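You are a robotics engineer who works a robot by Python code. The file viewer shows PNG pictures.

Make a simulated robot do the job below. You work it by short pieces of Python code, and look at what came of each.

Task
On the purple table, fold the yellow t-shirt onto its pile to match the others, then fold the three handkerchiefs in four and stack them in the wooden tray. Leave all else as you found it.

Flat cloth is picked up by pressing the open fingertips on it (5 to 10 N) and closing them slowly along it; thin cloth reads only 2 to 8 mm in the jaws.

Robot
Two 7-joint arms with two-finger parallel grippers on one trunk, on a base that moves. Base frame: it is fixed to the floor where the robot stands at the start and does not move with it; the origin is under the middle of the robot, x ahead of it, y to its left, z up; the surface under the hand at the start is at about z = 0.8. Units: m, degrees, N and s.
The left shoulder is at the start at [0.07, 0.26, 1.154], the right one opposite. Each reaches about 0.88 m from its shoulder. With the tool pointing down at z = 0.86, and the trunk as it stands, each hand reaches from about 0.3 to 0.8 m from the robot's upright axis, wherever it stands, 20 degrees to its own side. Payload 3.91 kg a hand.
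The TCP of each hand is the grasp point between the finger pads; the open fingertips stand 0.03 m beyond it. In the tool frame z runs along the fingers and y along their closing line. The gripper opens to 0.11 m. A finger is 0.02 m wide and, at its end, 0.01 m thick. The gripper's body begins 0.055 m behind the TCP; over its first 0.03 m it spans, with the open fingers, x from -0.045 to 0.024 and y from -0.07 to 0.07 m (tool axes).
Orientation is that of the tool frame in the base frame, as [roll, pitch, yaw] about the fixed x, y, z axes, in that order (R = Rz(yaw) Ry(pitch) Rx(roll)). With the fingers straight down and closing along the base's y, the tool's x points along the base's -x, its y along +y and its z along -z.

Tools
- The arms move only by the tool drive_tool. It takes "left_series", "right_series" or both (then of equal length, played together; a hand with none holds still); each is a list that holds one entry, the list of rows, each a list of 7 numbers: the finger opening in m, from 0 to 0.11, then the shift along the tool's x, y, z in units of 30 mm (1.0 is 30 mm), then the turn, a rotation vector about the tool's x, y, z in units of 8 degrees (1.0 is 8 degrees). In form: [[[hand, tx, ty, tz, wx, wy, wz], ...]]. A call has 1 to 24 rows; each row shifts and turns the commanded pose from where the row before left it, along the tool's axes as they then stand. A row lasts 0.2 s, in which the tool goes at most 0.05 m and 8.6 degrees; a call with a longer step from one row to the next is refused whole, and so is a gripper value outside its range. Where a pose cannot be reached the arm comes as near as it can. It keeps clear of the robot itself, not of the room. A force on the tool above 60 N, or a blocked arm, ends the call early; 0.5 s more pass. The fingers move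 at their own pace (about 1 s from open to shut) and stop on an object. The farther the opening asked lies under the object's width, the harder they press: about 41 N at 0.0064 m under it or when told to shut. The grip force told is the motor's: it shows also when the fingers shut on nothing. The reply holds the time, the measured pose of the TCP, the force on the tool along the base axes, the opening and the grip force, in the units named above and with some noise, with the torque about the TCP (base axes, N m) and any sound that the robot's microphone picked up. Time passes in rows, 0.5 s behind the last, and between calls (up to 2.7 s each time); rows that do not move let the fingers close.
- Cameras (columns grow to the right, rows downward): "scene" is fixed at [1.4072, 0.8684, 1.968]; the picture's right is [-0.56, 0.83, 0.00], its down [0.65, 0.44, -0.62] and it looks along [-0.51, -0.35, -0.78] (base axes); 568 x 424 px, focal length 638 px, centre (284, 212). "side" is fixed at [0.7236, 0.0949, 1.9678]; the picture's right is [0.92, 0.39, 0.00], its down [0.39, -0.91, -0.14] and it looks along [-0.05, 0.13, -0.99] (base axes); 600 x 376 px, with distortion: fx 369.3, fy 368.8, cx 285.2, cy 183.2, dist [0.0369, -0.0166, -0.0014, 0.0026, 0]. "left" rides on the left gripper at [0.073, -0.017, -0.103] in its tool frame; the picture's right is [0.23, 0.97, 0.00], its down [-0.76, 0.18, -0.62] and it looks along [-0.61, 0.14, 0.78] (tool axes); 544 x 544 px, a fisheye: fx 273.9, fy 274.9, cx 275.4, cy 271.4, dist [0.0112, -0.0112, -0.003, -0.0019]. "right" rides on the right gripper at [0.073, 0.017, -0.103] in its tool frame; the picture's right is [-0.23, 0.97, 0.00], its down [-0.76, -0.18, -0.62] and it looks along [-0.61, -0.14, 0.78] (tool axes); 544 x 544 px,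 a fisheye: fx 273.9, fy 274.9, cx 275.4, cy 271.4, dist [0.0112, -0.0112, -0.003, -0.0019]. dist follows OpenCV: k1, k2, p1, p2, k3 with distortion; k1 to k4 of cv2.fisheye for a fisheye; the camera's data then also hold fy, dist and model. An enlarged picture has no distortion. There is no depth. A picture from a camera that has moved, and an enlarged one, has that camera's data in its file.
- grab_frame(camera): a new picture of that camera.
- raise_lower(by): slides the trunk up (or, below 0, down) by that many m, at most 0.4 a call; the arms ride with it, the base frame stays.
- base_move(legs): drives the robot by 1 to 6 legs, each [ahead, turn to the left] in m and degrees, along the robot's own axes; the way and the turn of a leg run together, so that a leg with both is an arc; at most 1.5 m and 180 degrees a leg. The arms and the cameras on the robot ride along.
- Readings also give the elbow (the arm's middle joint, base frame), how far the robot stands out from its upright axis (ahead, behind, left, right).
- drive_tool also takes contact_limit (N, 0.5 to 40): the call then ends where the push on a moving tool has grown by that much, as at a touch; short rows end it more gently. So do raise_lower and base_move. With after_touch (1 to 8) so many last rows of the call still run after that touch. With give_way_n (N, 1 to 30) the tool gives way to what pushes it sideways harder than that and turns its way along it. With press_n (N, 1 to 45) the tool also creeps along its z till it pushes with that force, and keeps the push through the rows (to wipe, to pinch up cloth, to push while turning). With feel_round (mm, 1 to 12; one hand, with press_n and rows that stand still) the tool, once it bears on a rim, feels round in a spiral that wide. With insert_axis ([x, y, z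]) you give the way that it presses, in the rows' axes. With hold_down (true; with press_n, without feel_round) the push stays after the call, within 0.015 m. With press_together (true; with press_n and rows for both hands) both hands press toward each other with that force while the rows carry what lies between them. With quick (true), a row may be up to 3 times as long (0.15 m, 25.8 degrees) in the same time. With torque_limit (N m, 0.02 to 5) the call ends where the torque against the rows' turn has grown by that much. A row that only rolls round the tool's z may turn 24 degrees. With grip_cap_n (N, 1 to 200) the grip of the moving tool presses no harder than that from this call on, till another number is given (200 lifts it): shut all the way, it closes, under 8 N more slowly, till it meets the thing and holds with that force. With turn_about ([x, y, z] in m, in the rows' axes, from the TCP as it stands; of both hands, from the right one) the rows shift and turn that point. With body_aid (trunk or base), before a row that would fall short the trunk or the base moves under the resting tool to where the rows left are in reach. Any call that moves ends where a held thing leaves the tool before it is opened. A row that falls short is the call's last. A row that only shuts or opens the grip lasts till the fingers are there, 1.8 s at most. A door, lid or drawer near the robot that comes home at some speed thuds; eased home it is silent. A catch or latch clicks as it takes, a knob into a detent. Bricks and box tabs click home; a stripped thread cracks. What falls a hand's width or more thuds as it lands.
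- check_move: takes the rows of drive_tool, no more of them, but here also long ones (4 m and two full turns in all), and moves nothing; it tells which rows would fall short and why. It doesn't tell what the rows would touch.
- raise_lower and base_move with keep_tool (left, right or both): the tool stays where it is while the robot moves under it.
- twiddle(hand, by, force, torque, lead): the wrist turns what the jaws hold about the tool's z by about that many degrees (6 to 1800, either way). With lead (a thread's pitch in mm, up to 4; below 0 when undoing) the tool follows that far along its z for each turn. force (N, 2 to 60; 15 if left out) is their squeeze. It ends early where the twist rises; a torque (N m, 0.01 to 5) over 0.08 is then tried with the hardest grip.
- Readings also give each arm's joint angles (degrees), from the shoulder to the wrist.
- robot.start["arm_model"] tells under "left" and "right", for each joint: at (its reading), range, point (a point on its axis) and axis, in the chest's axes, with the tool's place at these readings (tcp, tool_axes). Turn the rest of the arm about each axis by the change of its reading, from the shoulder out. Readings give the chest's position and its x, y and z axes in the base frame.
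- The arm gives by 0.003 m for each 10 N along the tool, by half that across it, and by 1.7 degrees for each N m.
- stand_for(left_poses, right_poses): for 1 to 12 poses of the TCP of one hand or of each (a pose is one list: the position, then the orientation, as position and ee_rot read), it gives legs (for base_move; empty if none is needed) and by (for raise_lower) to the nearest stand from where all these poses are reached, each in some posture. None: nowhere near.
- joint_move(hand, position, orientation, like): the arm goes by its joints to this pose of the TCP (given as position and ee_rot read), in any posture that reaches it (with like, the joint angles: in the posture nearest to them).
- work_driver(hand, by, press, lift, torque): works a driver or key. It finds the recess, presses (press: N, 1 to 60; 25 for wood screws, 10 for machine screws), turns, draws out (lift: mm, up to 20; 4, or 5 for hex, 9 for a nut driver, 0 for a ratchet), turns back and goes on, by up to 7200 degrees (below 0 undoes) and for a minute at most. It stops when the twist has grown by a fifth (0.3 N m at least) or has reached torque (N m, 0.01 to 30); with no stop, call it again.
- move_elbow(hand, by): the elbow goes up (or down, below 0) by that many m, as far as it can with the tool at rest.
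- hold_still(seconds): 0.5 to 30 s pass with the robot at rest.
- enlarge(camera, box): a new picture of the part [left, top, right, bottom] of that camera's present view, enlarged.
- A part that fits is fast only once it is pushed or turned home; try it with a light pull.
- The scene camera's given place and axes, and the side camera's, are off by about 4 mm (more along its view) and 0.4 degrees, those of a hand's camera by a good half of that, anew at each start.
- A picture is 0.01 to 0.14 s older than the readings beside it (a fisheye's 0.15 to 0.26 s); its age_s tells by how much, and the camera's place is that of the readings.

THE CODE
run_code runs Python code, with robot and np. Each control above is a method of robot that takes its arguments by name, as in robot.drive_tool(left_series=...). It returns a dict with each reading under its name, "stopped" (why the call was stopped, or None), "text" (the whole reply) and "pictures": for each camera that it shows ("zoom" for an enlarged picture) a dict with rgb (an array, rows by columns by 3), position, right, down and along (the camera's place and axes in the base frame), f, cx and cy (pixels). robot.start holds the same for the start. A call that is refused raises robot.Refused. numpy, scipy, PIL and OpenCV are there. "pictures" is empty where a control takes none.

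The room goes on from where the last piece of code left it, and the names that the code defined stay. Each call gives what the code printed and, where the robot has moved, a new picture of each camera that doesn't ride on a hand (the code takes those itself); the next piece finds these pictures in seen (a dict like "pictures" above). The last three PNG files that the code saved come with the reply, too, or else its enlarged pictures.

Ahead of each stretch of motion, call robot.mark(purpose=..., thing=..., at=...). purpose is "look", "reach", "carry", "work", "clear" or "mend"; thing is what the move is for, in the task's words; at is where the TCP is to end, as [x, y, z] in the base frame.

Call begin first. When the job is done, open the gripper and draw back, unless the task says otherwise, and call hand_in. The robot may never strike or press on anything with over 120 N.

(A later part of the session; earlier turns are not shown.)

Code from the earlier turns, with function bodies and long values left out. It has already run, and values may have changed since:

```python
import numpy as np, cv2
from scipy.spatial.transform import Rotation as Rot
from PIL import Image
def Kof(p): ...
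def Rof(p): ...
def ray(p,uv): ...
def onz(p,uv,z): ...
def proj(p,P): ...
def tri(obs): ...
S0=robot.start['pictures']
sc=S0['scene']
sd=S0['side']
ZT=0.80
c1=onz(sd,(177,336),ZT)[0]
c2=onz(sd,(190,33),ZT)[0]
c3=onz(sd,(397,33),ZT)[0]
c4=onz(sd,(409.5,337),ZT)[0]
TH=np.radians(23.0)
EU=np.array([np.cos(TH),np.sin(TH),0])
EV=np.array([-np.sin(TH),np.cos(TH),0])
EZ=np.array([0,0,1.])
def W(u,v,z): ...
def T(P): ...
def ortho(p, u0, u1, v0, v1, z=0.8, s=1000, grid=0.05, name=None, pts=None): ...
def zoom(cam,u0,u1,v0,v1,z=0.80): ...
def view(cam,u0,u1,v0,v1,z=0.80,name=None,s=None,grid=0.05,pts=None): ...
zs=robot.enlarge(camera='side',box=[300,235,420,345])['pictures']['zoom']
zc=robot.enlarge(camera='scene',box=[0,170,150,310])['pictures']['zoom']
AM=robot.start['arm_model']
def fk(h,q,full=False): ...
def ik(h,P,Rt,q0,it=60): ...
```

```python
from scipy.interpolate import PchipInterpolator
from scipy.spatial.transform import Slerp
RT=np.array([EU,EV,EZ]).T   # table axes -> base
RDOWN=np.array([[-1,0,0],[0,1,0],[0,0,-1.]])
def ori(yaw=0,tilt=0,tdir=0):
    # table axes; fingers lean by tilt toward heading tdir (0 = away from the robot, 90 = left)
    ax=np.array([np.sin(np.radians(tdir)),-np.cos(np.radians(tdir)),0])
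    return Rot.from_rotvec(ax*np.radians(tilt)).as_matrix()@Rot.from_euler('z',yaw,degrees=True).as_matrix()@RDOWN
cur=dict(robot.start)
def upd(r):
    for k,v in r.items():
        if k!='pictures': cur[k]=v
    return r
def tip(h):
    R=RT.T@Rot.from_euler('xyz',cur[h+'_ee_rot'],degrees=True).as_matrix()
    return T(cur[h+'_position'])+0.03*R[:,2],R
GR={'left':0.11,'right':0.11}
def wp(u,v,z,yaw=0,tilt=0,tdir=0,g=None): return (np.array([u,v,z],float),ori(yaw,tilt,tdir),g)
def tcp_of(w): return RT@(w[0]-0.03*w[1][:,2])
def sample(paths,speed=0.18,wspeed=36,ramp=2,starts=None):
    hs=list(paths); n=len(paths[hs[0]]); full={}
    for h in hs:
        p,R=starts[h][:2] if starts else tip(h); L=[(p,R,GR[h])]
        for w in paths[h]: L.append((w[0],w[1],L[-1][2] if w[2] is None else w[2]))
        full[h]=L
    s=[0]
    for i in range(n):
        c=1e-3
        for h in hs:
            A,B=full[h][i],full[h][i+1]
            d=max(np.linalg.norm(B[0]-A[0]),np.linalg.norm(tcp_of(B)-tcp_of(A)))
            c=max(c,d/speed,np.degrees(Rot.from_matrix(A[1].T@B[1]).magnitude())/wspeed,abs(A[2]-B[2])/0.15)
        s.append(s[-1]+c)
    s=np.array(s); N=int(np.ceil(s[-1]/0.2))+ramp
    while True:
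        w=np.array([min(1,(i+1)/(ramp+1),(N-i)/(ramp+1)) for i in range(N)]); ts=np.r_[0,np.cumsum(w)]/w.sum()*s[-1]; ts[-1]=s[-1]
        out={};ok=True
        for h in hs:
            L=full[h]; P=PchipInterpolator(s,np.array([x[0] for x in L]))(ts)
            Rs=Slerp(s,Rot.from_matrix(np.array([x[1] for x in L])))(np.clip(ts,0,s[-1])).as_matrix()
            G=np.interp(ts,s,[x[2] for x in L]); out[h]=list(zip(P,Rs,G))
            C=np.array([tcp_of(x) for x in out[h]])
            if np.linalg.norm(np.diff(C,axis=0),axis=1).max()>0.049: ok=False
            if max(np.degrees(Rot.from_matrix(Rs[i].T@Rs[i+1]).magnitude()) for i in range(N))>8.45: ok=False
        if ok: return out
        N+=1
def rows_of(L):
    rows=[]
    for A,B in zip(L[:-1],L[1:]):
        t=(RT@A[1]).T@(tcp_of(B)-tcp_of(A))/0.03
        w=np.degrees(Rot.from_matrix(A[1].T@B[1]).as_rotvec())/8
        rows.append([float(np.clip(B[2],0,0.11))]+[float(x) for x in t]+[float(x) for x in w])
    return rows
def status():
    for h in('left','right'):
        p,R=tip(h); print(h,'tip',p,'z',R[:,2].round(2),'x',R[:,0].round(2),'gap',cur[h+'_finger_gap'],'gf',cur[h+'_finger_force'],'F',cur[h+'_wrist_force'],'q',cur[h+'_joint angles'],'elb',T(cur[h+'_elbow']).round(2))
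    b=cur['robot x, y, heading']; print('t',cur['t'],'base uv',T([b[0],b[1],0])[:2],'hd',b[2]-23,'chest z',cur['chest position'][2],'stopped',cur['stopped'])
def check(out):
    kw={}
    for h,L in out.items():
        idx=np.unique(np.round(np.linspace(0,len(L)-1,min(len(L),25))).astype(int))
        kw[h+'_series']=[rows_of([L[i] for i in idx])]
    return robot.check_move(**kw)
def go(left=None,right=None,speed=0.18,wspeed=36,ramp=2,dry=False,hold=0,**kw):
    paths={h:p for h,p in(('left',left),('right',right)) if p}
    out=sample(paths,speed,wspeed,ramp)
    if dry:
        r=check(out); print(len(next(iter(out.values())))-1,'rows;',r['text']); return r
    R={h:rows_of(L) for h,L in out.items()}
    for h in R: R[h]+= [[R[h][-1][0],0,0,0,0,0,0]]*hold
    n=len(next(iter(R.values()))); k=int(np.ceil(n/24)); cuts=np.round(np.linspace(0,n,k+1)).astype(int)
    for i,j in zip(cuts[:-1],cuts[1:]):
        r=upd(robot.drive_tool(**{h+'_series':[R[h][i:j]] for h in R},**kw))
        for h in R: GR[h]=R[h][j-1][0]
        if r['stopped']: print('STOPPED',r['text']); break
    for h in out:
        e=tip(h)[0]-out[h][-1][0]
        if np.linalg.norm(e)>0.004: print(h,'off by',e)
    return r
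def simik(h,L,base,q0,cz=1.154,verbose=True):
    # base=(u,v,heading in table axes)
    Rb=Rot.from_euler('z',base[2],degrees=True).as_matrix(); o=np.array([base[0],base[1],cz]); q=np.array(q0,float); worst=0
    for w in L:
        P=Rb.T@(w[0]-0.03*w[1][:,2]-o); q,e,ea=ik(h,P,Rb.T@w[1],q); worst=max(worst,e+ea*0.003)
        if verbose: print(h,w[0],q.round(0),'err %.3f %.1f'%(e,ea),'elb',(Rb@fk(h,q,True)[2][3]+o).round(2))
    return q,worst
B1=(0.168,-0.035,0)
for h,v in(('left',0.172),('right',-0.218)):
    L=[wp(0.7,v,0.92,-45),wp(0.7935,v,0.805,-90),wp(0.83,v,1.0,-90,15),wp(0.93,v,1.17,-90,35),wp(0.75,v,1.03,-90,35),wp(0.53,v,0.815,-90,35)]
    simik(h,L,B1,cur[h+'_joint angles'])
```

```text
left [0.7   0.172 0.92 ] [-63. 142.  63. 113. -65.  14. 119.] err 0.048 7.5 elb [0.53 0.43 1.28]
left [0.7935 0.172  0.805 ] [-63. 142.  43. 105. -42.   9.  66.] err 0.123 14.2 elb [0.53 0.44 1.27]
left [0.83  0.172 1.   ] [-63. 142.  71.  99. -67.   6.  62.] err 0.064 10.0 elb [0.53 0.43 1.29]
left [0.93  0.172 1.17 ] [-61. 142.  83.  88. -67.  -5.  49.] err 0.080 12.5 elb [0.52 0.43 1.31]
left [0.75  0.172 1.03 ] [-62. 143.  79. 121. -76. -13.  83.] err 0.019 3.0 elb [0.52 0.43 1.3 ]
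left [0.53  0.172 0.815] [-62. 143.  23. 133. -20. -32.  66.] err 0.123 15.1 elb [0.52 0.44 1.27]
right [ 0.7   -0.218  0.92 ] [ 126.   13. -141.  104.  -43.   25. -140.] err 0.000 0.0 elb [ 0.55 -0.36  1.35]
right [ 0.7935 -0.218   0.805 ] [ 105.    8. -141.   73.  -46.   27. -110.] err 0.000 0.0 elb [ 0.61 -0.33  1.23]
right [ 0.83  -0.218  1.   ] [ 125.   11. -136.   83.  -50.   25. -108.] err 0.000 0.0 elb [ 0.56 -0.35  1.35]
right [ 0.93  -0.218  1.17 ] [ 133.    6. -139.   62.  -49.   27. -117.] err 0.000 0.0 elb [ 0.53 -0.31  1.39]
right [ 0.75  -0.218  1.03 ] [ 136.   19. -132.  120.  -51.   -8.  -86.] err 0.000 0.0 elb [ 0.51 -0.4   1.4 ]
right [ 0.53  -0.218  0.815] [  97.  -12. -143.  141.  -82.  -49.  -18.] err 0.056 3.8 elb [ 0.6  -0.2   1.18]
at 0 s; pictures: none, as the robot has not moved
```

```python
rng=np.random.default_rng(0)
def margin(h,q):
    rg=np.array(AM[h]['range']); return np.minimum(q-rg[:,0],rg[:,1]-q)
def sols(h,w,base,cz=1.154,n=60):
    Rb=Rot.from_euler('z',base[2],degrees=True).as_matrix(); o=np.array([base[0],base[1],cz])
    P=Rb.T@(w[0]-0.03*w[1][:,2]-o); rg=np.array(AM[h]['range']); out=[]
    for i in range(n):
        q,e,ea=ik(h,P,Rb.T@w[1],rng.uniform(rg[:,0],rg[:,1]),80)
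        if e<0.001 and ea<0.5 and all(np.abs(q-x[0]).max()>12 for x in out): out.append((q,Rb@fk(h,q,True)[2][3]+o))
    out.sort(key=lambda x:x[1][2]); return out
for h,v in(('left',0.172),('right',-0.218)):
    L=[wp(0.7935,v,0.805,-90),wp(0.83,v,1.0,-90,15),wp(0.93,v,1.17,-90,35),wp(0.75,v,1.03,-90,35),wp(0.53,v,0.815,-90,35)]
    for q,e in sols(h,L[0],B1):
        print(h,q.round(0),e.round(2),'margin',margin(h,q).min().round(0),'path err %.3f'%simik(h,L,B1,q,verbose=False)[1])
```

```text
left [  90.   17. -104.   64.  -78.    6.   48.] [0.61 0.31 1.15] margin 6.0 path err 0.074
left [ 100.   14. -129.   71.  -58.   21.   60.] [0.61 0.29 1.2 ] margin 18.0 path err 0.079
left [106. -21. 145.  74.  45.  26. 123.] [0.59 0.11 1.23] margin 2.0 path err 0.090
left [ 106.    9. -144.   75.  -42.   27.   70.] [0.61 0.27 1.23] margin 3.0 path err 0.074
right [  89.   15. -101.   62.  -80.    4. -132.] [ 0.61 -0.36  1.14] margin 4.0 path err 0.073
right [ 101.   10. -132.   71.  -55.   23. -116.] [ 0.61 -0.34  1.21] margin 15.0 path err 0.066
right [ 106.    6. -145.   74.  -41.   28. -107.] [ 0.61 -0.32  1.23] margin 2.0 path err 0.068
at 0 s; pictures: none, as the robot has not moved
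```

```python
def basepose():
    b=cur['robot x, y, heading']; p=T([b[0],b[1],0]); return (p[0],p[1],b[2]-23)
def vstart(h,base,dz=0):
    b=basepose(); p,R=tip(h); Rb=Rot.from_euler('z',base[2]-b[2],degrees=True).as_matrix()
    return Rb@(p-np.array([b[0],b[1],0]))+np.array([base[0],base[1],dz]),Rb@R
def vcheck(paths,base,dz=0):
    kw={}
    for h,L in paths.items():
        p,R=vstart(h,base,dz); kw[h+'_series']=[rows_of([(p,R,0.05)]+[(w[0],w[1],0.05) for w in L])]
    return robot.check_move(**kw)
def flip_path(v): return [wp(0.7,v,0.92,-45),wp(0.7935,v,0.805,-90),wp(0.83,v,1.0,-90,15),wp(0.93,v,1.17,-90,30),wp(0.75,v,1.03,-90,30),wp(0.55,v,0.815,-90,30)]
for base,dz in [((0.168,-0.035,0),0),((0.12,-0.035,0),0.1),((0.168,-0.035,0),0.15)]:
    r=vcheck({'left':flip_path(0.172),'right':flip_path(-0.218)},base,dz); print(base,dz,r['text'],'\n')
print(r.keys())
```

```text
(0.168, -0.035, 0) 0 left hand would fall short: row 1, 2, 3, 4, 5, 6 (row 1: joint 1, 2 at its end (1 is at the shoulder); short by 0.055 m and 10.0 degrees; the last pose is in reach with the trunk moved by 0.05 m; with body_aid the robot looks for a place from which the rows are in reach)
right hand would fall short: row 6 (row 6: joint 3, 4 at its end (1 is at the shoulder); short by 0.08 m and 0.0 degrees; the last pose is in reach with the trunk moved by 0.05 m; with body_aid the robot looks for a place from which the rows are in reach) 

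(0.12, -0.035, 0) 0.1 left hand would fall short: row 1, 2, 3, 4, 5, 6 (row 1: joint 1, 2 at its end (1 is at the shoulder); short by 0.116 m and 17.0 degrees; another posture of the arm reaches the last pose; with body_aid the robot looks for a place from which the rows are in reach) 

(0.168, -0.035, 0) 0.15 left hand would fall short: row 1, 2, 3, 4, 5, 6 (row 1: joint 1, 2 at its end (1 is at the shoulder); short by 0.119 m and 17.0 degrees; another posture of the arm reaches the last pose; with body_aid the robot looks for a place from which the rows are in reach) 

dict_keys(['stopped', 'text', 'left hand would fall short', 'pictures'])
at 0 s; pictures: scene, side
```

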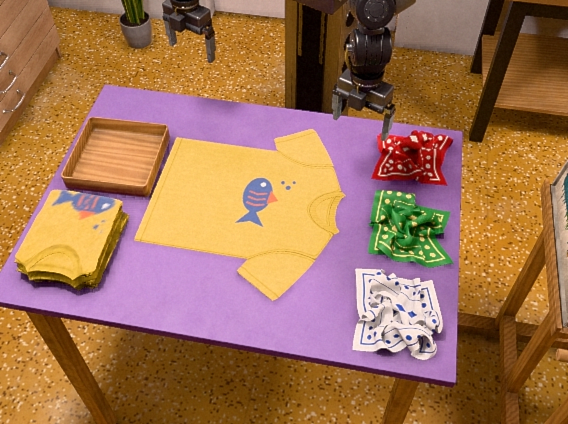

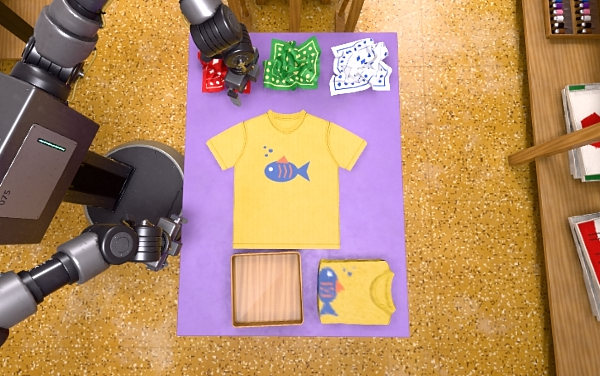

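```python
QR=np.array([101,10,-132,71,-55,23,-116.]); QL=np.array([100,14,-129,71,-58,21,60.])
def reach(h,w,base,cz):
    Rb=Rot.from_euler('z',base[2],degrees=True).as_matrix(); o=np.array([base[0],base[1],cz])
    P=Rb.T@(w[0]-0.03*w[1][:,2]-o); q,e,ea=ik(h,P,Rb.T@w[1],QL if h=='left' else QR,50); return e+0.003*ea<0.003,q
for dz in (0.05,0.15,0.25):
    print('dz',dz,' left hand, columns y=0.5..-0.3')
    for x in np.arange(0.8,0.19,-0.05):
        print('%.2f '%x+''.join(' #' if reach('left',wp(x,y,0.80,-90),(0,0,0),1.154+dz)[0] else ' .' for y in np.arange(0.5,-0.31,-0.1)),'   tilt30',''.join(' #' if reach('left',wp(x,y,0.80,-90,30),(0,0,0),1.154+dz)[0] else ' .' for y in np.arange(0.5,-0.31,-0.1)))
```

```text
dz 0.05  left hand, columns y=0.5..-0.3
0.80  . . . . . . . . .    tilt30  . # # # # . . . .
0.75  . . . . . . . . .    tilt30  # # # # # # . . .
0.70  . . # # . . . . .    tilt30  # # # # # # # . .
0.65  # # # # # . . . .    tilt30  # # # # # # # . .
0.60  # # # # # # . . .    tilt30  # # # # # # # . .
0.55  # # # # # # . . .    tilt30  # # # # # # # . .
0.50  # # # # # # # . .    tilt30  # # # # # # # . .
0.45  # # # # # # # . .    tilt30  # # # # # # . # .
0.40  # # # # # # # . .    tilt30  # # # # # # . # .
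0.35  # # # # # # # . .    tilt30  # # . . . . . . .
0.30  # # # # # # # . .    tilt30  # . . . . . . . .
0.25  # . . . # # . . .    tilt30  # . . . . . . . .
0.20  # . . . . # . . .    tilt30  # . . . . . . . .
dz 0.15  left hand, columns y=0.5..-0.3
0.80  . . . . . . . . .    tilt30  . . . . . . . . .
0.75  . . . . . . . . .    tilt30  . # # # # . . . .
0.70  . . . . . . . . .    tilt30  # # # # # # . . .
0.65  . # # # # . . . .    tilt30  # # # # # # # . .
0.60  # # # # # # . . .    tilt30  # # # # # # # . .
0.55  # # # # # # . . .    tilt30  # # # # # # # . .
0.50  # # # # # # . . .    tilt30  # # # # # # # . .
0.45  # # # # # # # . .    tilt30  # # # # # # # # .
0.40  # # # # # # # . .    tilt30  # # # # # # . # .
0.35  # # # # # # # . .    tilt30  # # # . . . . # .
0.30  # # # # # # # . .    tilt30  # # # . . . . # .
0.25  # # # # # # # . .    tilt30  # # # # . . . # .
0.20  # # # # # # . . .    tilt30  # # # # . . # . .
dz 0.25  left hand, columns y=0.5..-0.3
0.80  . . . . . . . . .    tilt30  . . . . . . . . .
0.75  . . . . . . . . .    tilt30  . . . . . . . . .
0.70  . . . . . . . . .    tilt30  . # # # # . . . .
0.65  . . . . . . . . .    tilt30  # # # # # # . . .
0.60  . # # # . . . . .    tilt30  # # # # # # . . .
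0.55  # # # # # # . . .    tilt30  # # # # # # # . .
0.50  # # # # # # . . .    tilt30  # # # # # # # . .
0.45  # # # # # # # . .    tilt30  # # # # # # # . .
0.40  # # # # # # # . .    tilt30  # # # # # # # . .
0.35  # # # # # # # . .    tilt30  # # # # # # # . .
0.30  # # # # # # # . .    tilt30  # # # . # # # # .
0.25  # # # # # # # . .    tilt30  # # . # . . # . .
0.20  # # # # # # # # .    tilt30  # # . # # # # . .
at 0 s; pictures: none, as the robot has not moved
```

```python
w=wp(0.77,0.172,0.93,-80)
Rb=np.eye(3); o=np.array([B1[0],B1[1],1.274])
for q,e in sols('left',w,B1,1.274): print(q.round(0),e.round(2))
qg,e,ea=ik('left',w[0]-0.03*w[1][:,2]-o,w[1],[105,25,-125,85,-55,10,70]); print(qg,e,ea)
q0=np.array(cur['left_joint angles'])
for t in np.linspace(0,1,11):
    P,R,pts,ax=fk('left',q0+(qg-q0)*t,True); print('%.1f'%t,'tcp',(P+o).round(2),'elb',(pts[3]+o).round(2),'wr',(pts[5]+o).round(2),R[:,2].round(2))
# easel from left hand camera + scene
Image.fromarray(robot.enlarge(camera='scene',box=[440,120,568,424])['pictures']['zoom']['rgb']).save('a.png')
Image.fromarray(robot.enlarge(camera='left',box=[400,130,544,450])['pictures']['zoom']['rgb']).save('b.png')
```

```text
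[ 88.  21. -97.  73. -82.   1.  62.] [0.6  0.33 1.26]
[  98.   19. -119.   77.  -66.   13.   70.] [0.6  0.32 1.31]
[ 106.   13. -139.   82.  -47.   22.   80.] [0.6  0.29 1.36]
[ 101.1949   17.0559 -125.8771   79.0085  -59.7023   16.45     72.9915] 2.4606772994402107e-05 0.0047036232529178304
0.0 tcp [0.62 0.41 1.12] elb [0.41 0.5  1.46] wr [0.62 0.41 1.31] [-0.  0. -1.]
0.1 tcp [0.59 0.49 1.11] elb [0.34 0.55 1.44] wr [0.58 0.5  1.3 ] [ 0.07 -0.07 -0.99]
0.2 tcp [0.56 0.53 1.07] elb [0.29 0.59 1.38] wr [0.53 0.57 1.25] [ 0.12 -0.19 -0.97]
0.3 tcp [0.54 0.53 1.  ] elb [0.26 0.6  1.31] wr [0.51 0.59 1.18] [ 0.15 -0.34 -0.93]
0.4 tcp [0.55 0.48 0.94] elb [0.28 0.6  1.24] wr [0.52 0.57 1.1 ] [ 0.15 -0.49 -0.86]
0.5 tcp [0.58 0.4  0.89] elb [0.32 0.58 1.18] wr [0.56 0.52 1.04] [ 0.09 -0.61 -0.79]
0.6 tcp [0.61 0.31 0.87] elb [0.39 0.55 1.15] wr [0.61 0.44 1.01] [-0.01 -0.66 -0.75]
0.7 tcp [0.64 0.24 0.87] elb [0.47 0.5  1.15] wr [0.66 0.35 1.01] [-0.12 -0.62 -0.77]
0.8 tcp [0.67 0.18 0.88] elb [0.54 0.44 1.18] wr [0.71 0.28 1.04] [-0.19 -0.49 -0.85]
0.9 tcp [0.71 0.16 0.9 ] elb [0.58 0.38 1.25] wr [0.74 0.21 1.09] [-0.15 -0.28 -0.95]
1.0 tcp [0.77 0.17 0.96] elb [0.6  0.31 1.33] wr [0.77 0.17 1.15] [ 0. -0. -1.]
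at 0 s; pictures: a.png, b.png
```

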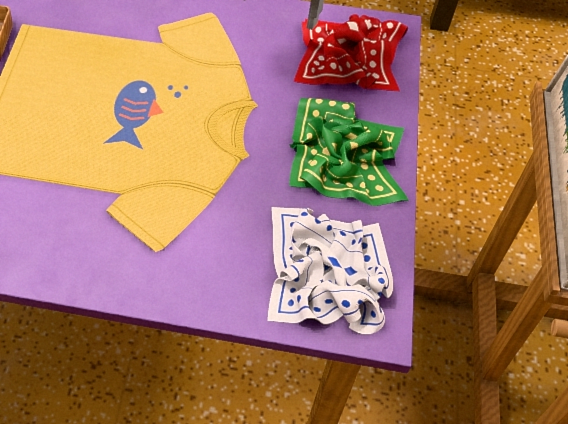

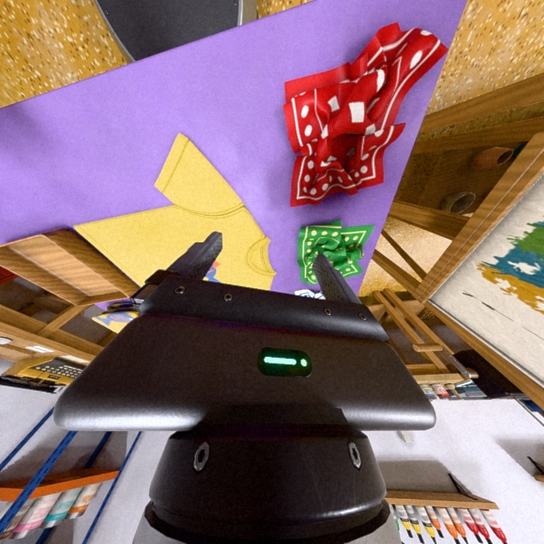

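```python
zl=robot.enlarge(camera='left',box=[400,130,544,450])['pictures']['zoom']
X,e=tri([(zl,(428,300)),(sc,(556,333))]); print('canvas corner',T(X),e)
Rg=ori(-50); Pg=np.array([0.55,0.22,1.07])
qg,e,ea=ik('left',Pg-np.array([0,0,1.274]),Rg,[115,25,-130,90,-55,10,100]); print(qg,e,ea)
for t in np.linspace(0,1,6):
    P,R,pts,ax=fk('left',q0+(qg-q0)*t,True); print('%.1f'%t,'tcp',T(P+[0,0,1.274]).round(2),'wr',T(pts[5]+[0,0,1.274]).round(2))
robot.mark(purpose='reach',thing='yellow t-shirt',at=list(W(0.7935,0.172,0.835)))
r=upd(robot.raise_lower(by=0.12)); print(r['stopped'])
r=upd(robot.joint_move(hand='left',position=list(Pg),orientation=list(Rot.from_matrix(Rg).as_euler('xyz',degrees=True)),like=list(qg))); print(r['text'])
status()
```

```text
canvas corner [0.9339 0.6776 0.8293] [0.0153, 0.0153]
[ 117.0024   23.4283 -125.5106   98.2193  -62.805    21.0694  112.1087] 4.417450977825515e-06 0.00033147719235410855
0.0 tcp [0.59 0.23 1.12] wr [0.59 0.23 1.31]
0.2 tcp [0.57 0.35 1.09] wr [0.56 0.4  1.27]
0.4 tcp [0.55 0.29 0.99] wr [0.56 0.4  1.15]
0.6 tcp [0.54 0.12 0.96] wr [0.59 0.24 1.1 ]
0.8 tcp [0.53 0.   0.99] wr [0.6  0.08 1.15]
1.0 tcp [ 0.59 -0.01  1.07] wr [ 0.59 -0.01  1.26]
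None
t: 7.7
left_position: [0.5504, 0.2203, 1.0701]
left_ee_rot: [-179.9, 0.0, 130.1]
left_wrist_force: [-0.1, -0.3, 0.1]
left_moment: [0.05, -0.03, 0.0]
left_finger_gap: 0.11
left_finger_force: 0.0
left_joint angles: [115.4, 24.4, -122.2, 97.7, -66.0, 20.1, 111.1]
left_elbow: [0.398, 0.392, 1.411]
right_position: [0.4554, -0.0336, 1.1246]
right_ee_rot: [-179.8, 0.1, -179.8]
right_wrist_force: [0.5, 0.3, 0.1]
right_moment: [-0.04, 0.07, 0.0]
right_finger_gap: 0.11
right_finger_force: 0.1
right_joint angles: [137.5, -5.0, -134.9, 109.3, -30.7, 31.4, -158.6]
right_elbow: [0.339, -0.206, 1.535]
trunk travel left (down, up): [-0.784, 0.156]
robot x, y, heading: [0.0034, 0.0006, -0.4]
stands out: [0.61, 0.28, 0.47, 0.32]
chest position: [0.0001, 0.0002, 1.2733]
chest axes: [[1.0, -0.0001, -0.0001], [0.0001, 1.0, -0.0002], [0.0001, 0.0002, 1.0]]
left tip [ 0.5927 -0.0123  1.0401] z [-0. -0. -1.] x [-0.29  0.96  0.  ] gap 0.11 gf 0.0 F [-0.1, -0.3, 0.1] q [115.4, 24.4, -122.2, 97.7, -66.0, 20.1, 111.1] elb [0.52 0.21 1.41]
right tip [ 0.4061 -0.209   1.0946] z [ 0. -0. -1.] x [-0.92  0.39 -0.  ] gap 0.11 gf 0.1 F [0.5, 0.3, 0.1] q [137.5, -5.0, -134.9, 109.3, -30.7, 31.4, -158.6] elb [ 0.23 -0.32  1.54]
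t 7.7 base uv [ 0.0034 -0.0008] hd -23.4 chest z 1.2733 stopped None
at 8 s; pictures: scene, side, 020_zoom.png
```

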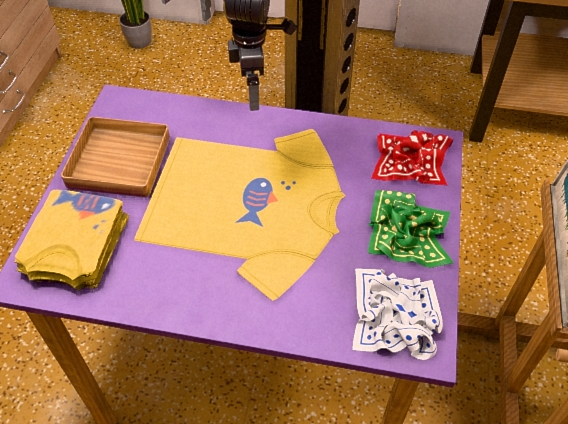

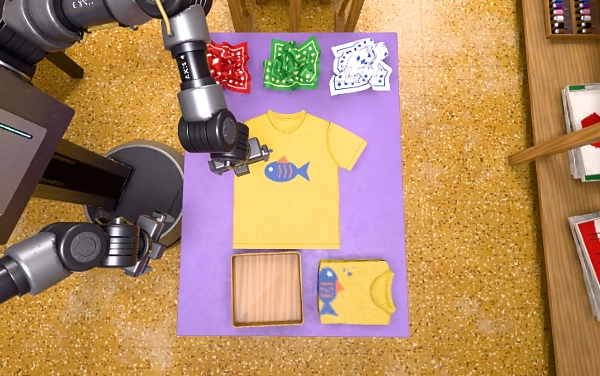

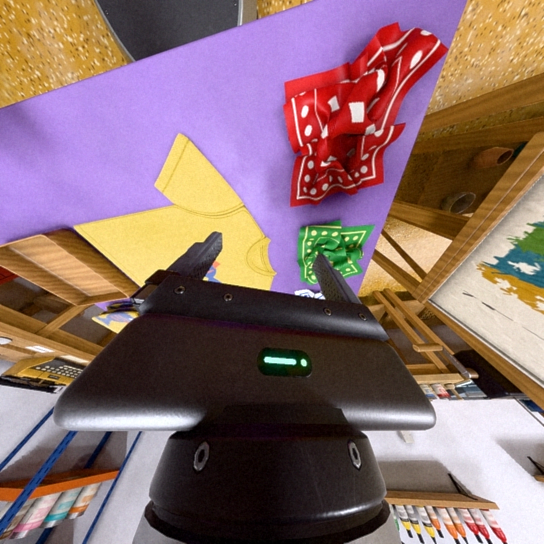

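```python
L1=robot.grab_frame(camera='left')['pictures']['left']
r=upd(robot.base_move(legs=[[0.17,23.3]])); print(r['stopped']); status()
PL=[wp(0.7935,0.172,0.85,-90,g=0.045)]; PR=[wp(0.7935,-0.217,0.875,-90,g=0.045)]
go(left=PL,right=PR,dry=True)
```

```text
None
left tip [0.7127 0.1892 1.0399] z [-0. -0. -1.] x [-0.65  0.76  0.  ] gap 0.11 gf 0.1 F [0.2, -0.9, 0.3] q [115.3, 24.5, -122.1, 97.8, -66.0, 20.0, 111.2] elb [0.56 0.36 1.41]
right tip [ 0.6197 -0.065   1.0945] z [ 0. -0. -1.] x [-1.   -0.01 -0.  ] gap 0.11 gf 0.0 F [0.3, 0.0, -0.3] q [137.5, -5.0, -134.9, 109.3, -30.7, 31.4, -158.6] elb [ 0.51 -0.24  1.54]
t 9.9 base uv [ 0.1665 -0.0339] hd 0.3000000000000007 chest z 1.2734 stopped None
15 rows; every row is in reach
at 10 s; pictures: scene, side
```

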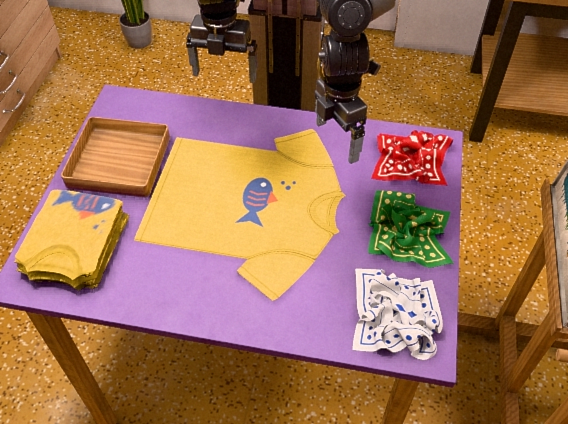

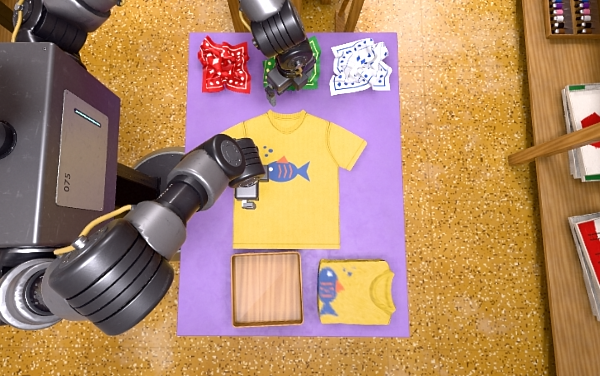

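```python
def cam(c): return robot.grab_frame(camera=c)['pictures'][c]
L2=cam('left');R2=cam('right')
robot.mark(purpose='reach',thing='yellow t-shirt',at=list(W(0.7935,0.172,0.835)))
PL=[wp(0.7935,0.172,0.865,-90,g=0.045)]; PR=[wp(0.7935,-0.215,0.865,-90,g=0.045)]
go(left=PL,right=PR); status()
L3=cam('left');R3=cam('right')
i1=ortho(L3,0.66,0.92,0.05,0.28,z=0.802,s=2400,grid=0.02,pts=[(0.7935,0.172)])
i2=ortho(R3,0.66,0.92,-0.32,-0.09,z=0.802,s=2400,grid=0.02,pts=[(0.7935,-0.217)])
Image.fromarray(np.hstack([i1,i2])).save('a.png')
Image.fromarray(np.hstack([L3['rgb'],R3['rgb']])).save('b.png')
```

```text
left tip [0.7935 0.1721 0.8642] z [ 0.  0. -1.] x [-0.  1. -0.] gap 0.044 gf 0.1 F [0.2, -0.3, -0.1] q [92.1, 11.9, -126.6, 63.6, -57.5, 17.0, 55.7] elb [0.61 0.28 1.27]
right tip [ 0.7941 -0.2141  0.8651] z [-0. -0. -1.] x [-0.  1. -0.] gap 0.044 gf 0.0 F [-0.4, 0.8, 0.1] q [92.0, 9.9, -126.3, 62.9, -58.1, 17.3, -122.5] elb [ 0.61 -0.33  1.27]
t 13.5 base uv [ 0.1664 -0.0339] hd 0.3000000000000007 chest z 1.273 stopped None
at 14 s; pictures: scene, side, a.png, b.png
```

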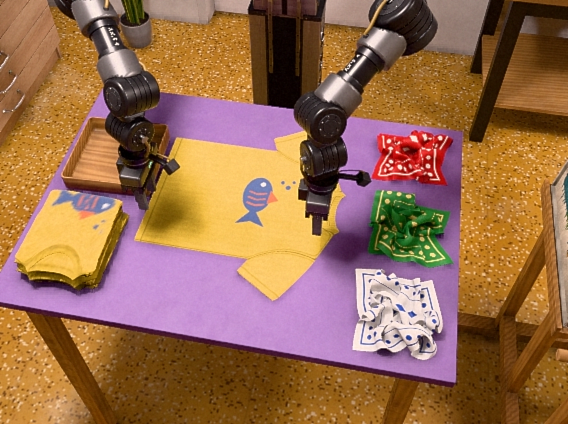

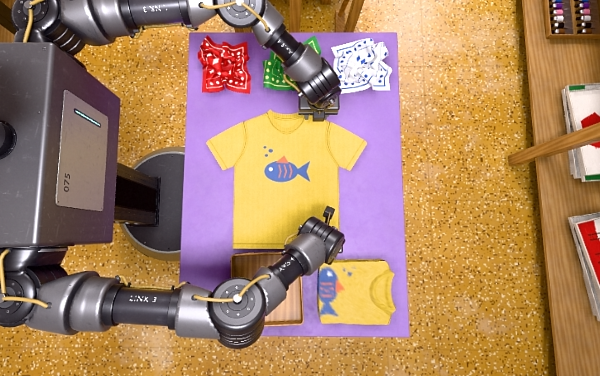

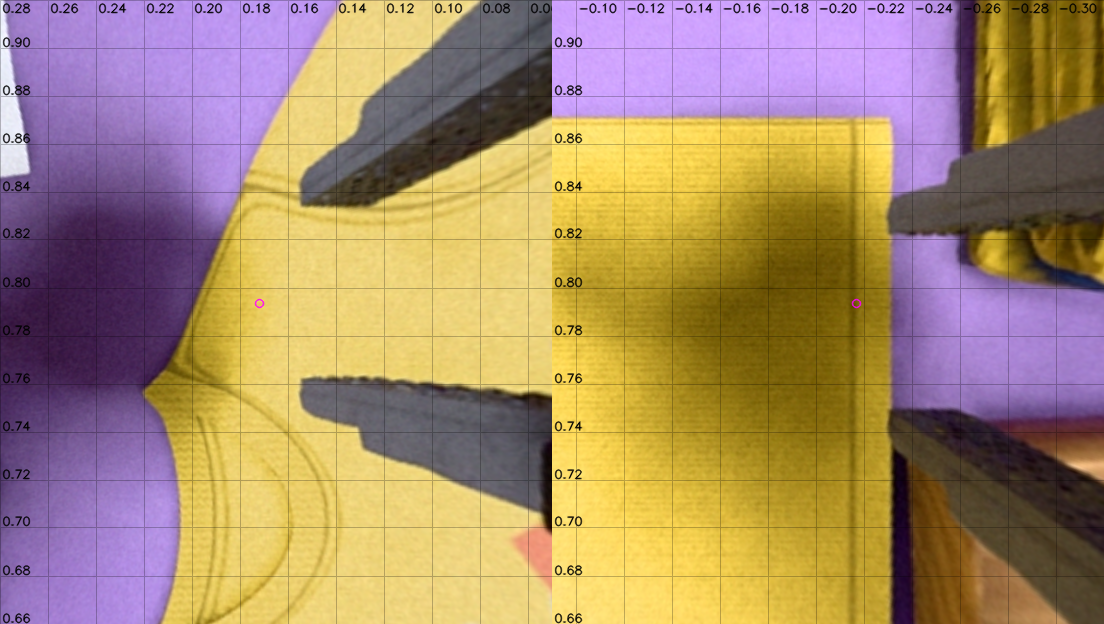

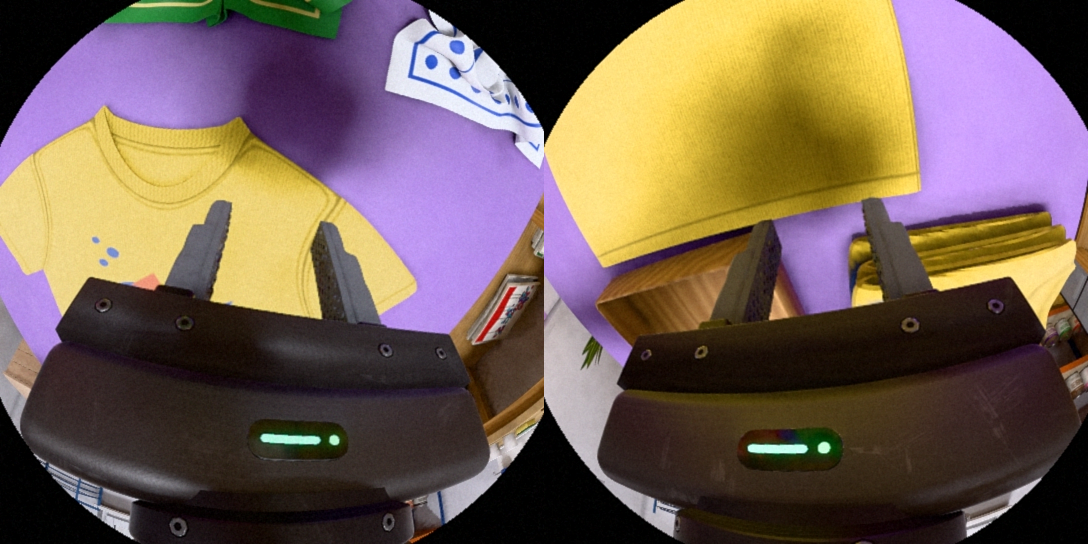

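```python
def pinch(hands,g0=None,n=7,wait=5,step=0.005,verbose=True):
    kw={}
    g0=max(GR[h] for h in hands); k=int(np.ceil(g0/step))
    for h in hands:
        kw[h+'_series']=[[[GR[h],0,0,0,0,0,0]]*wait+[[float(g),0,0,0,0,0,0] for g in np.linspace(GR[h],0,k+1)[1:]]+[[0,0,0,0,0,0,0]]]
    r=upd(robot.drive_tool(press_n=n,**kw))
    for h in hands: GR[h]=0.0
    if r['stopped']: print(r['text'])
    if verbose: status()
    return r
go(left=[wp(0.792,0.178,0.809,-90)],right=[wp(0.792,-0.216,0.809,-90)],speed=0.12); status()
r=pinch(['left','right']); print(r['text'])
L4=cam('left');R4=cam('right')
Image.fromarray(np.hstack([L4['rgb'],R4['rgb']])).save('b.png')
def hz(h,box=(170,130,380,340)): return robot.enlarge(camera=h,box=list(box))['pictures']['zoom']
Image.fromarray(np.hstack([hz('left')['rgb'],hz('right')['rgb']])).save('a.png')
```

```text
left tip [0.7925 0.1779 0.8092] z [-0.01 -0.   -1.  ] x [-0.  1.  0.] gap 0.044 gf 0.1 F [0.1, 0.2, 0.0] q [84.7, 10.5, -125.7, 55.2, -56.1, 15.7, 50.7] elb [0.61 0.27 1.22]
right tip [ 0.7918 -0.2171  0.8085] z [ 0.  0. -1.] x [-0.  1.  0.] gap 0.044 gf 0.1 F [-0.3, 0.8, -0.1] q [84.6, 8.9, -125.1, 56.2, -56.2, 14.3, -126.4] elb [ 0.61 -0.32  1.22]
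t 15.0 base uv [ 0.1664 -0.0339] hd 0.3000000000000007 chest z 1.2738 stopped None
left tip [0.7915 0.1776 0.8012] z [-0.   -0.01 -1.  ] x [ 0.01  1.   -0.01] gap 0.0042 gf 9.5 F [-0.4, -0.1, 8.1] q [83.6, 10.2, -125.6, 53.9, -55.5, 15.4, 49.9] elb [0.61 0.27 1.21]
right tip [ 0.7917 -0.2161  0.8035] z [ 0.01  0.   -1.  ] x [-0.  1.  0.] gap 0.0048 gf 4.9 F [0.1, 1.1, 5.4] q [83.9, 8.5, -125.5, 55.0, -55.5, 14.4, -126.8] elb [ 0.61 -0.32  1.22]
t 23.1 base uv [ 0.1664 -0.0339] hd 0.3000000000000007 chest z 1.2738 stopped None
t: 23.1
left_position: [0.6592, 0.4729, 0.8312]
left_ee_rot: [-179.9, 0.3, 112.7]
left_wrist_force: [-0.4, -0.1, 8.1]
left_mean force: [-0.16, -0.72, 6.35]
left_moment: [0.01, 0.05, 0.0]
left_finger_gap: 0.0042
left_finger_force: 9.5
left_joint angles: [83.6, 10.2, -125.6, 53.9, -55.5, 15.4, 49.9]
left_elbow: [0.451, 0.486, 1.214]
right_position: [0.813, 0.1103, 0.8335]
right_ee_rot: [179.6, -0.1, 113.2]
right_wrist_force: [0.1, 1.1, 5.4]
right_mean force: [0.1, 0.4, 6.47]
right_moment: [0.03, -0.03, 0.0]
right_finger_gap: 0.0048
right_finger_force: 4.9
right_joint angles: [83.9, 8.5, -125.5, 55.0, -55.5, 14.4, -126.8]
right_elbow: [0.687, -0.058, 1.216]
left joints allow a turn about the tool's z of: [230.0, -150.0]
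right joints allow a turn about the tool's z of: [340.0, -60.0]
trunk travel left (down, up): [-0.783, 0.157]
robot x, y, heading: [0.1664, 0.0338, 23.3]
stands out: [0.68, 0.28, 0.39, 0.38]
chest position: [0.1631, 0.0329, 1.2738]
chest axes: [[0.9182, 0.396, 0.0014], [-0.396, 0.9182, 0.0], [-0.0013, -0.0005, 1.0]]
at 23 s; pictures: scene, side, b.png, a.png
```

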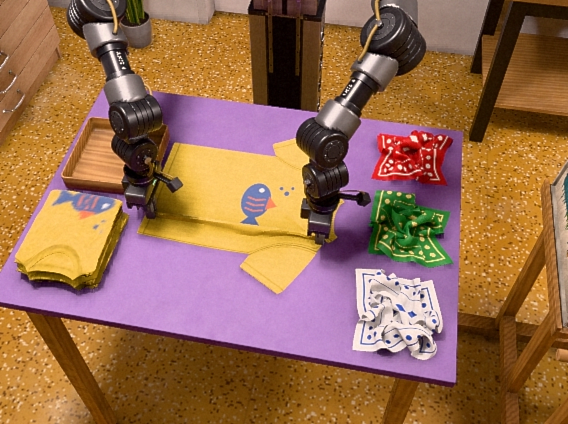

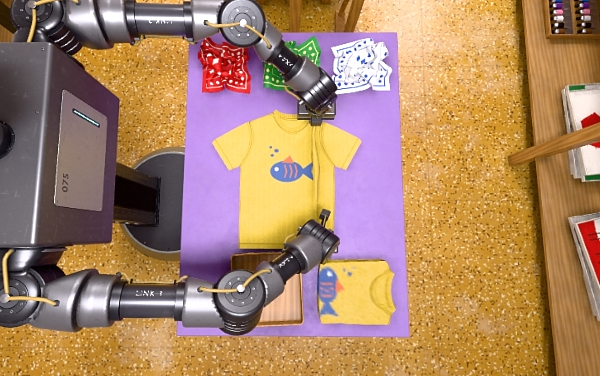

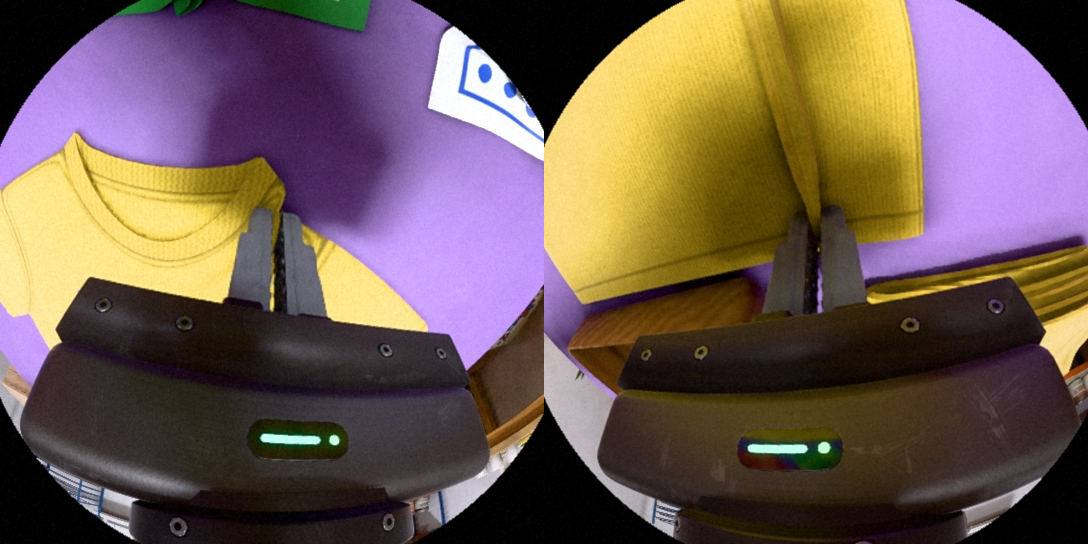

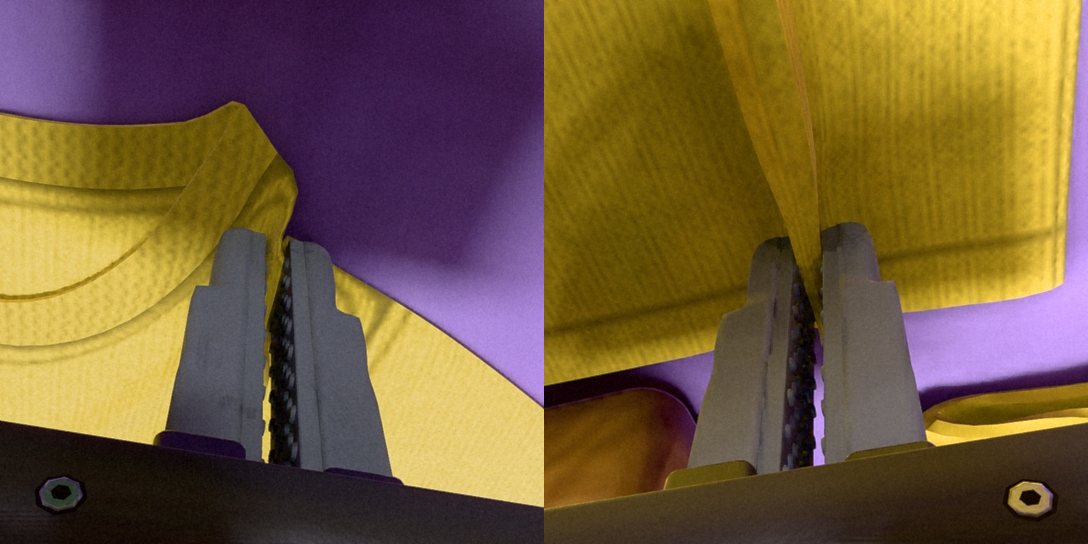

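```python
robot.mark(purpose='work',thing='yellow t-shirt',at=list(W(0.90,0.20,1.18)))
def both(f): return dict(left=f(0.1785),right=f(-0.2175))
P=both(lambda v:[wp(0.795,v+0.003,0.87,-90,0),wp(0.83,v+0.015,1.02,-90,10),wp(0.915,v+0.02,1.155,-90,25)])
go(**P,dry=True)
go(**P,speed=0.14); status()
Image.fromarray(np.hstack([cam('left')['rgb'],cam('right')['rgb']])).save('b.png')
Image.fromarray(robot.enlarge(camera='scene',box=[60,40,400,300])['pictures']['zoom']['rgb']).save('a.png')
```

```text
13 rows; every row is in reach
right off by [ 0.0023 -0.0016 -0.0047]
left tip [0.9157 0.1978 1.1515] z [ 0.42  0.01 -0.91] x [-0.    1.    0.01] gap 0.0042 gf 9.2 F [0.7, -0.6, -0.1] q [115.2, 15.0, -118.9, 59.7, -64.9, 14.2, 47.4] elb [0.58 0.3  1.42]
right tip [ 0.9173 -0.1991  1.1503] z [ 0.42 -0.   -0.91] x [0. 1. 0.] gap 0.0031 gf 41.3 F [-0.2, 0.7, -0.4] q [114.8, 8.2, -119.1, 56.8, -65.3, 15.4, -127.5] elb [ 0.59 -0.32  1.42]
t 26.9 base uv [ 0.1664 -0.0339] hd 0.3000000000000007 chest z 1.2727 stopped None
at 27 s; pictures: scene, side, b.png, a.png
```

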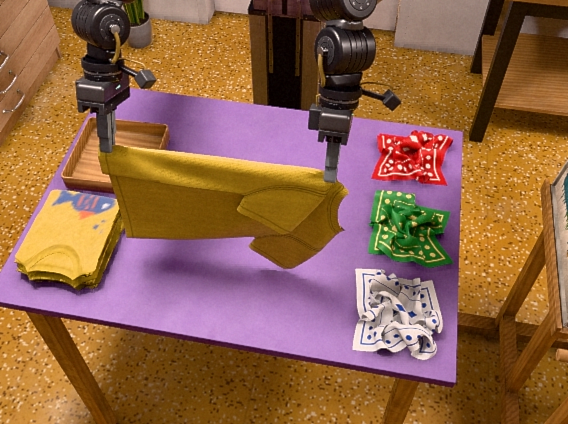

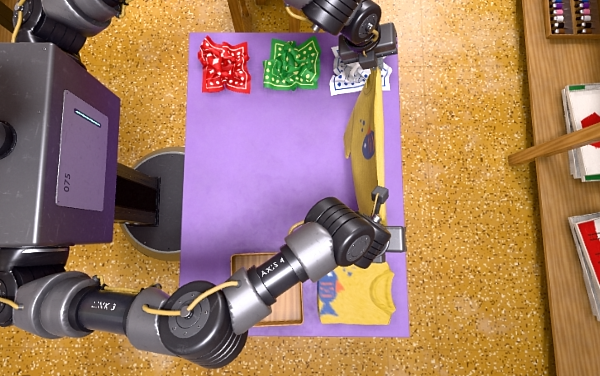

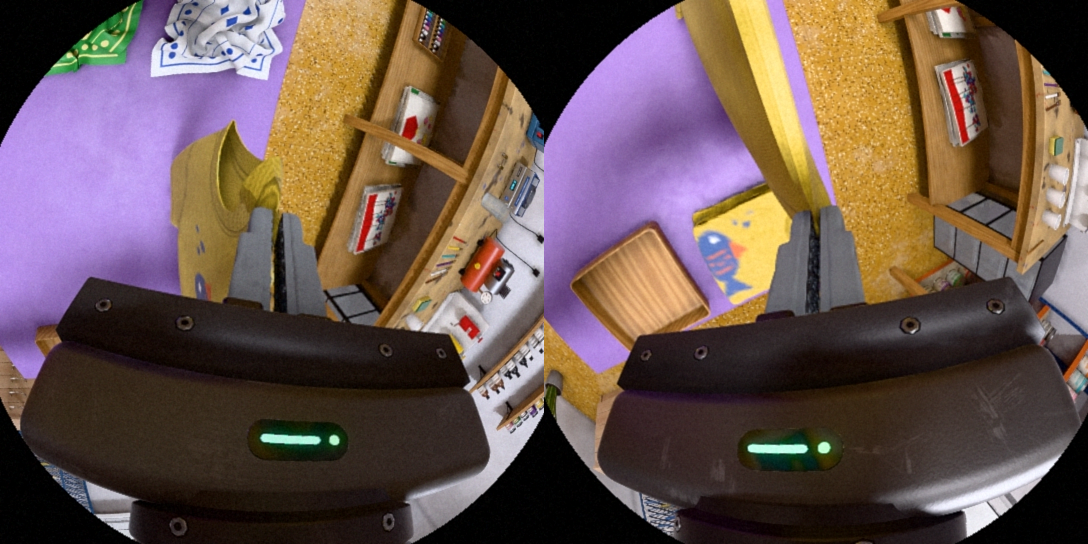

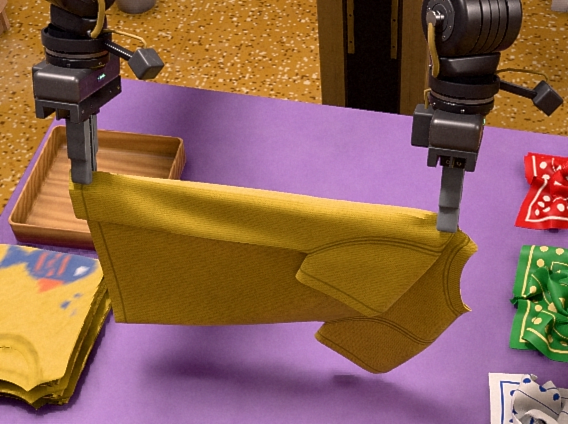

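```python
robot.mark(purpose='work',thing='yellow t-shirt',at=list(W(0.53,0.198,0.845)))
P=both(lambda v:[wp(0.86,v+0.02,1.122,-90,25),wp(0.70,v+0.02,0.972,-90,25),wp(0.585,v+0.02,0.85,-90,25),wp(0.54,v+0.02,0.816,-90,25)])
r=go(**P,dry=True)
if 'every row' in r['text']:
    go(**P,speed=0.14); status()
    Image.fromarray(np.hstack([cam('left')['rgb'],cam('right')['rgb']])).save('b.png')
    Image.fromarray(robot.enlarge(camera='scene',box=[100,80,380,290])['pictures']['zoom']['rgb']).save('a.png')
```

```text
17 rows; every row is in reach
left tip [0.5408 0.1963 0.8166] z [ 0.42 -0.   -0.91] x [0. 1. 0.] gap 0.0042 gf 8.8 F [0.6, -0.2, 0.3] q [79.4, 22.9, -131.6, 133.4, -71.9, -61.4, 112.6] elb [0.58 0.36 1.19]
right tip [ 0.5398 -0.1967  0.8171] z [ 0.42 -0.   -0.91] x [0.01 1.   0.  ] gap 0.0031 gf 41.1 F [-0.2, 1.1, -0.2] q [83.9, 1.8, -139.0, 131.1, -74.0, -54.8, -44.0] elb [ 0.61 -0.28  1.21]
t 31.9 base uv [ 0.1664 -0.0339] hd 0.3000000000000007 chest z 1.2728 stopped None
at 32 s; pictures: scene, side, b.png, a.png
```

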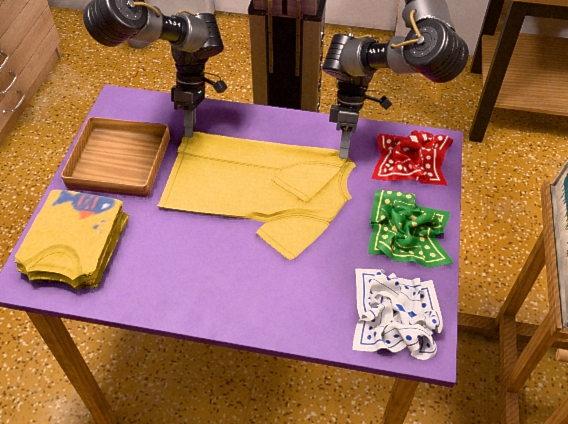

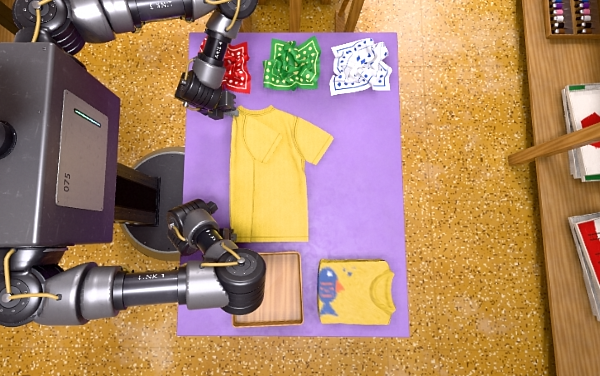

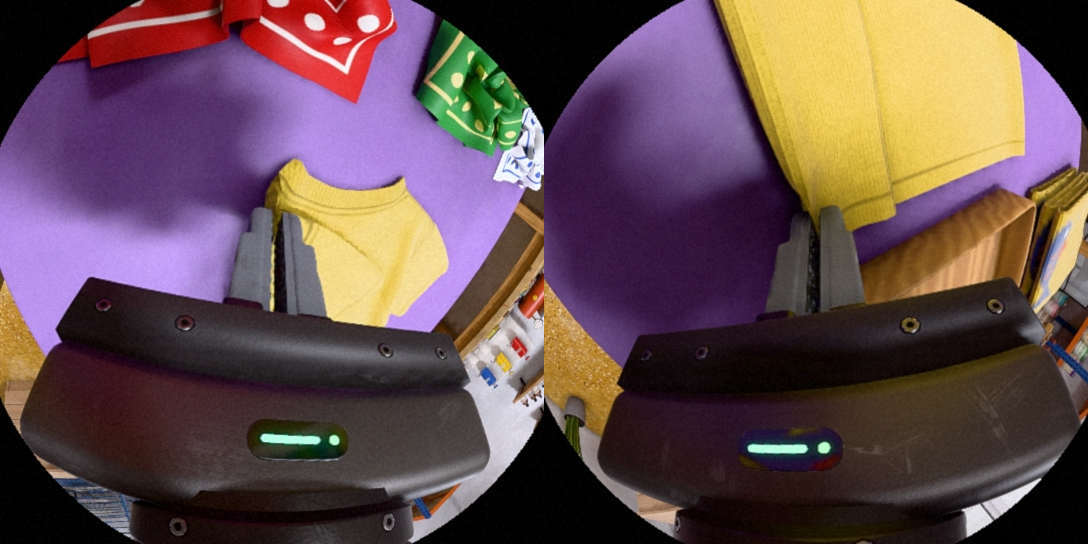

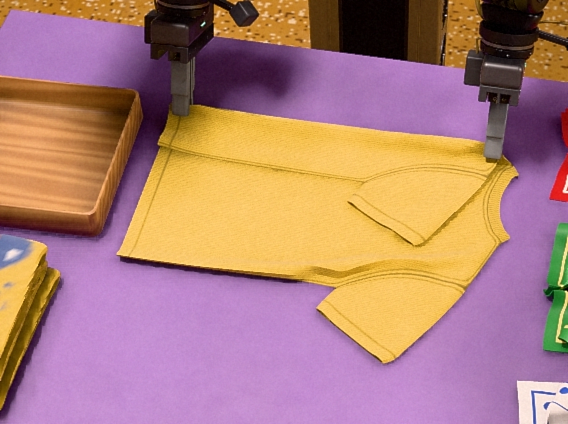

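```python
OFF={'side':W(-0.002,0.007,0),'scene':W(0.003,0.016,0)}
_zoom=zoom
def zoom(cam_,u0,u1,v0,v1,z=0.80):
    p=dict(_zoom(cam_,u0,u1,v0-0.01,v1,z)); p['position']=np.array(p['position'])+OFF[cam_]; return p
p1=view('side',0.48,0.92,-0.26,0.28,z=0.803,name='a.png',s=2000,grid=0.02)
p2=view('scene',0.48,0.92,-0.26,0.28,z=0.803,name='b.png',s=2000,grid=0.02)
Image.fromarray(robot.enlarge(camera='scene',box=[150,150,340,270])['pictures']['zoom']['rgb']).save('c.png')
```

```text
at 32 s; pictures: a.png, b.png, c.png
```

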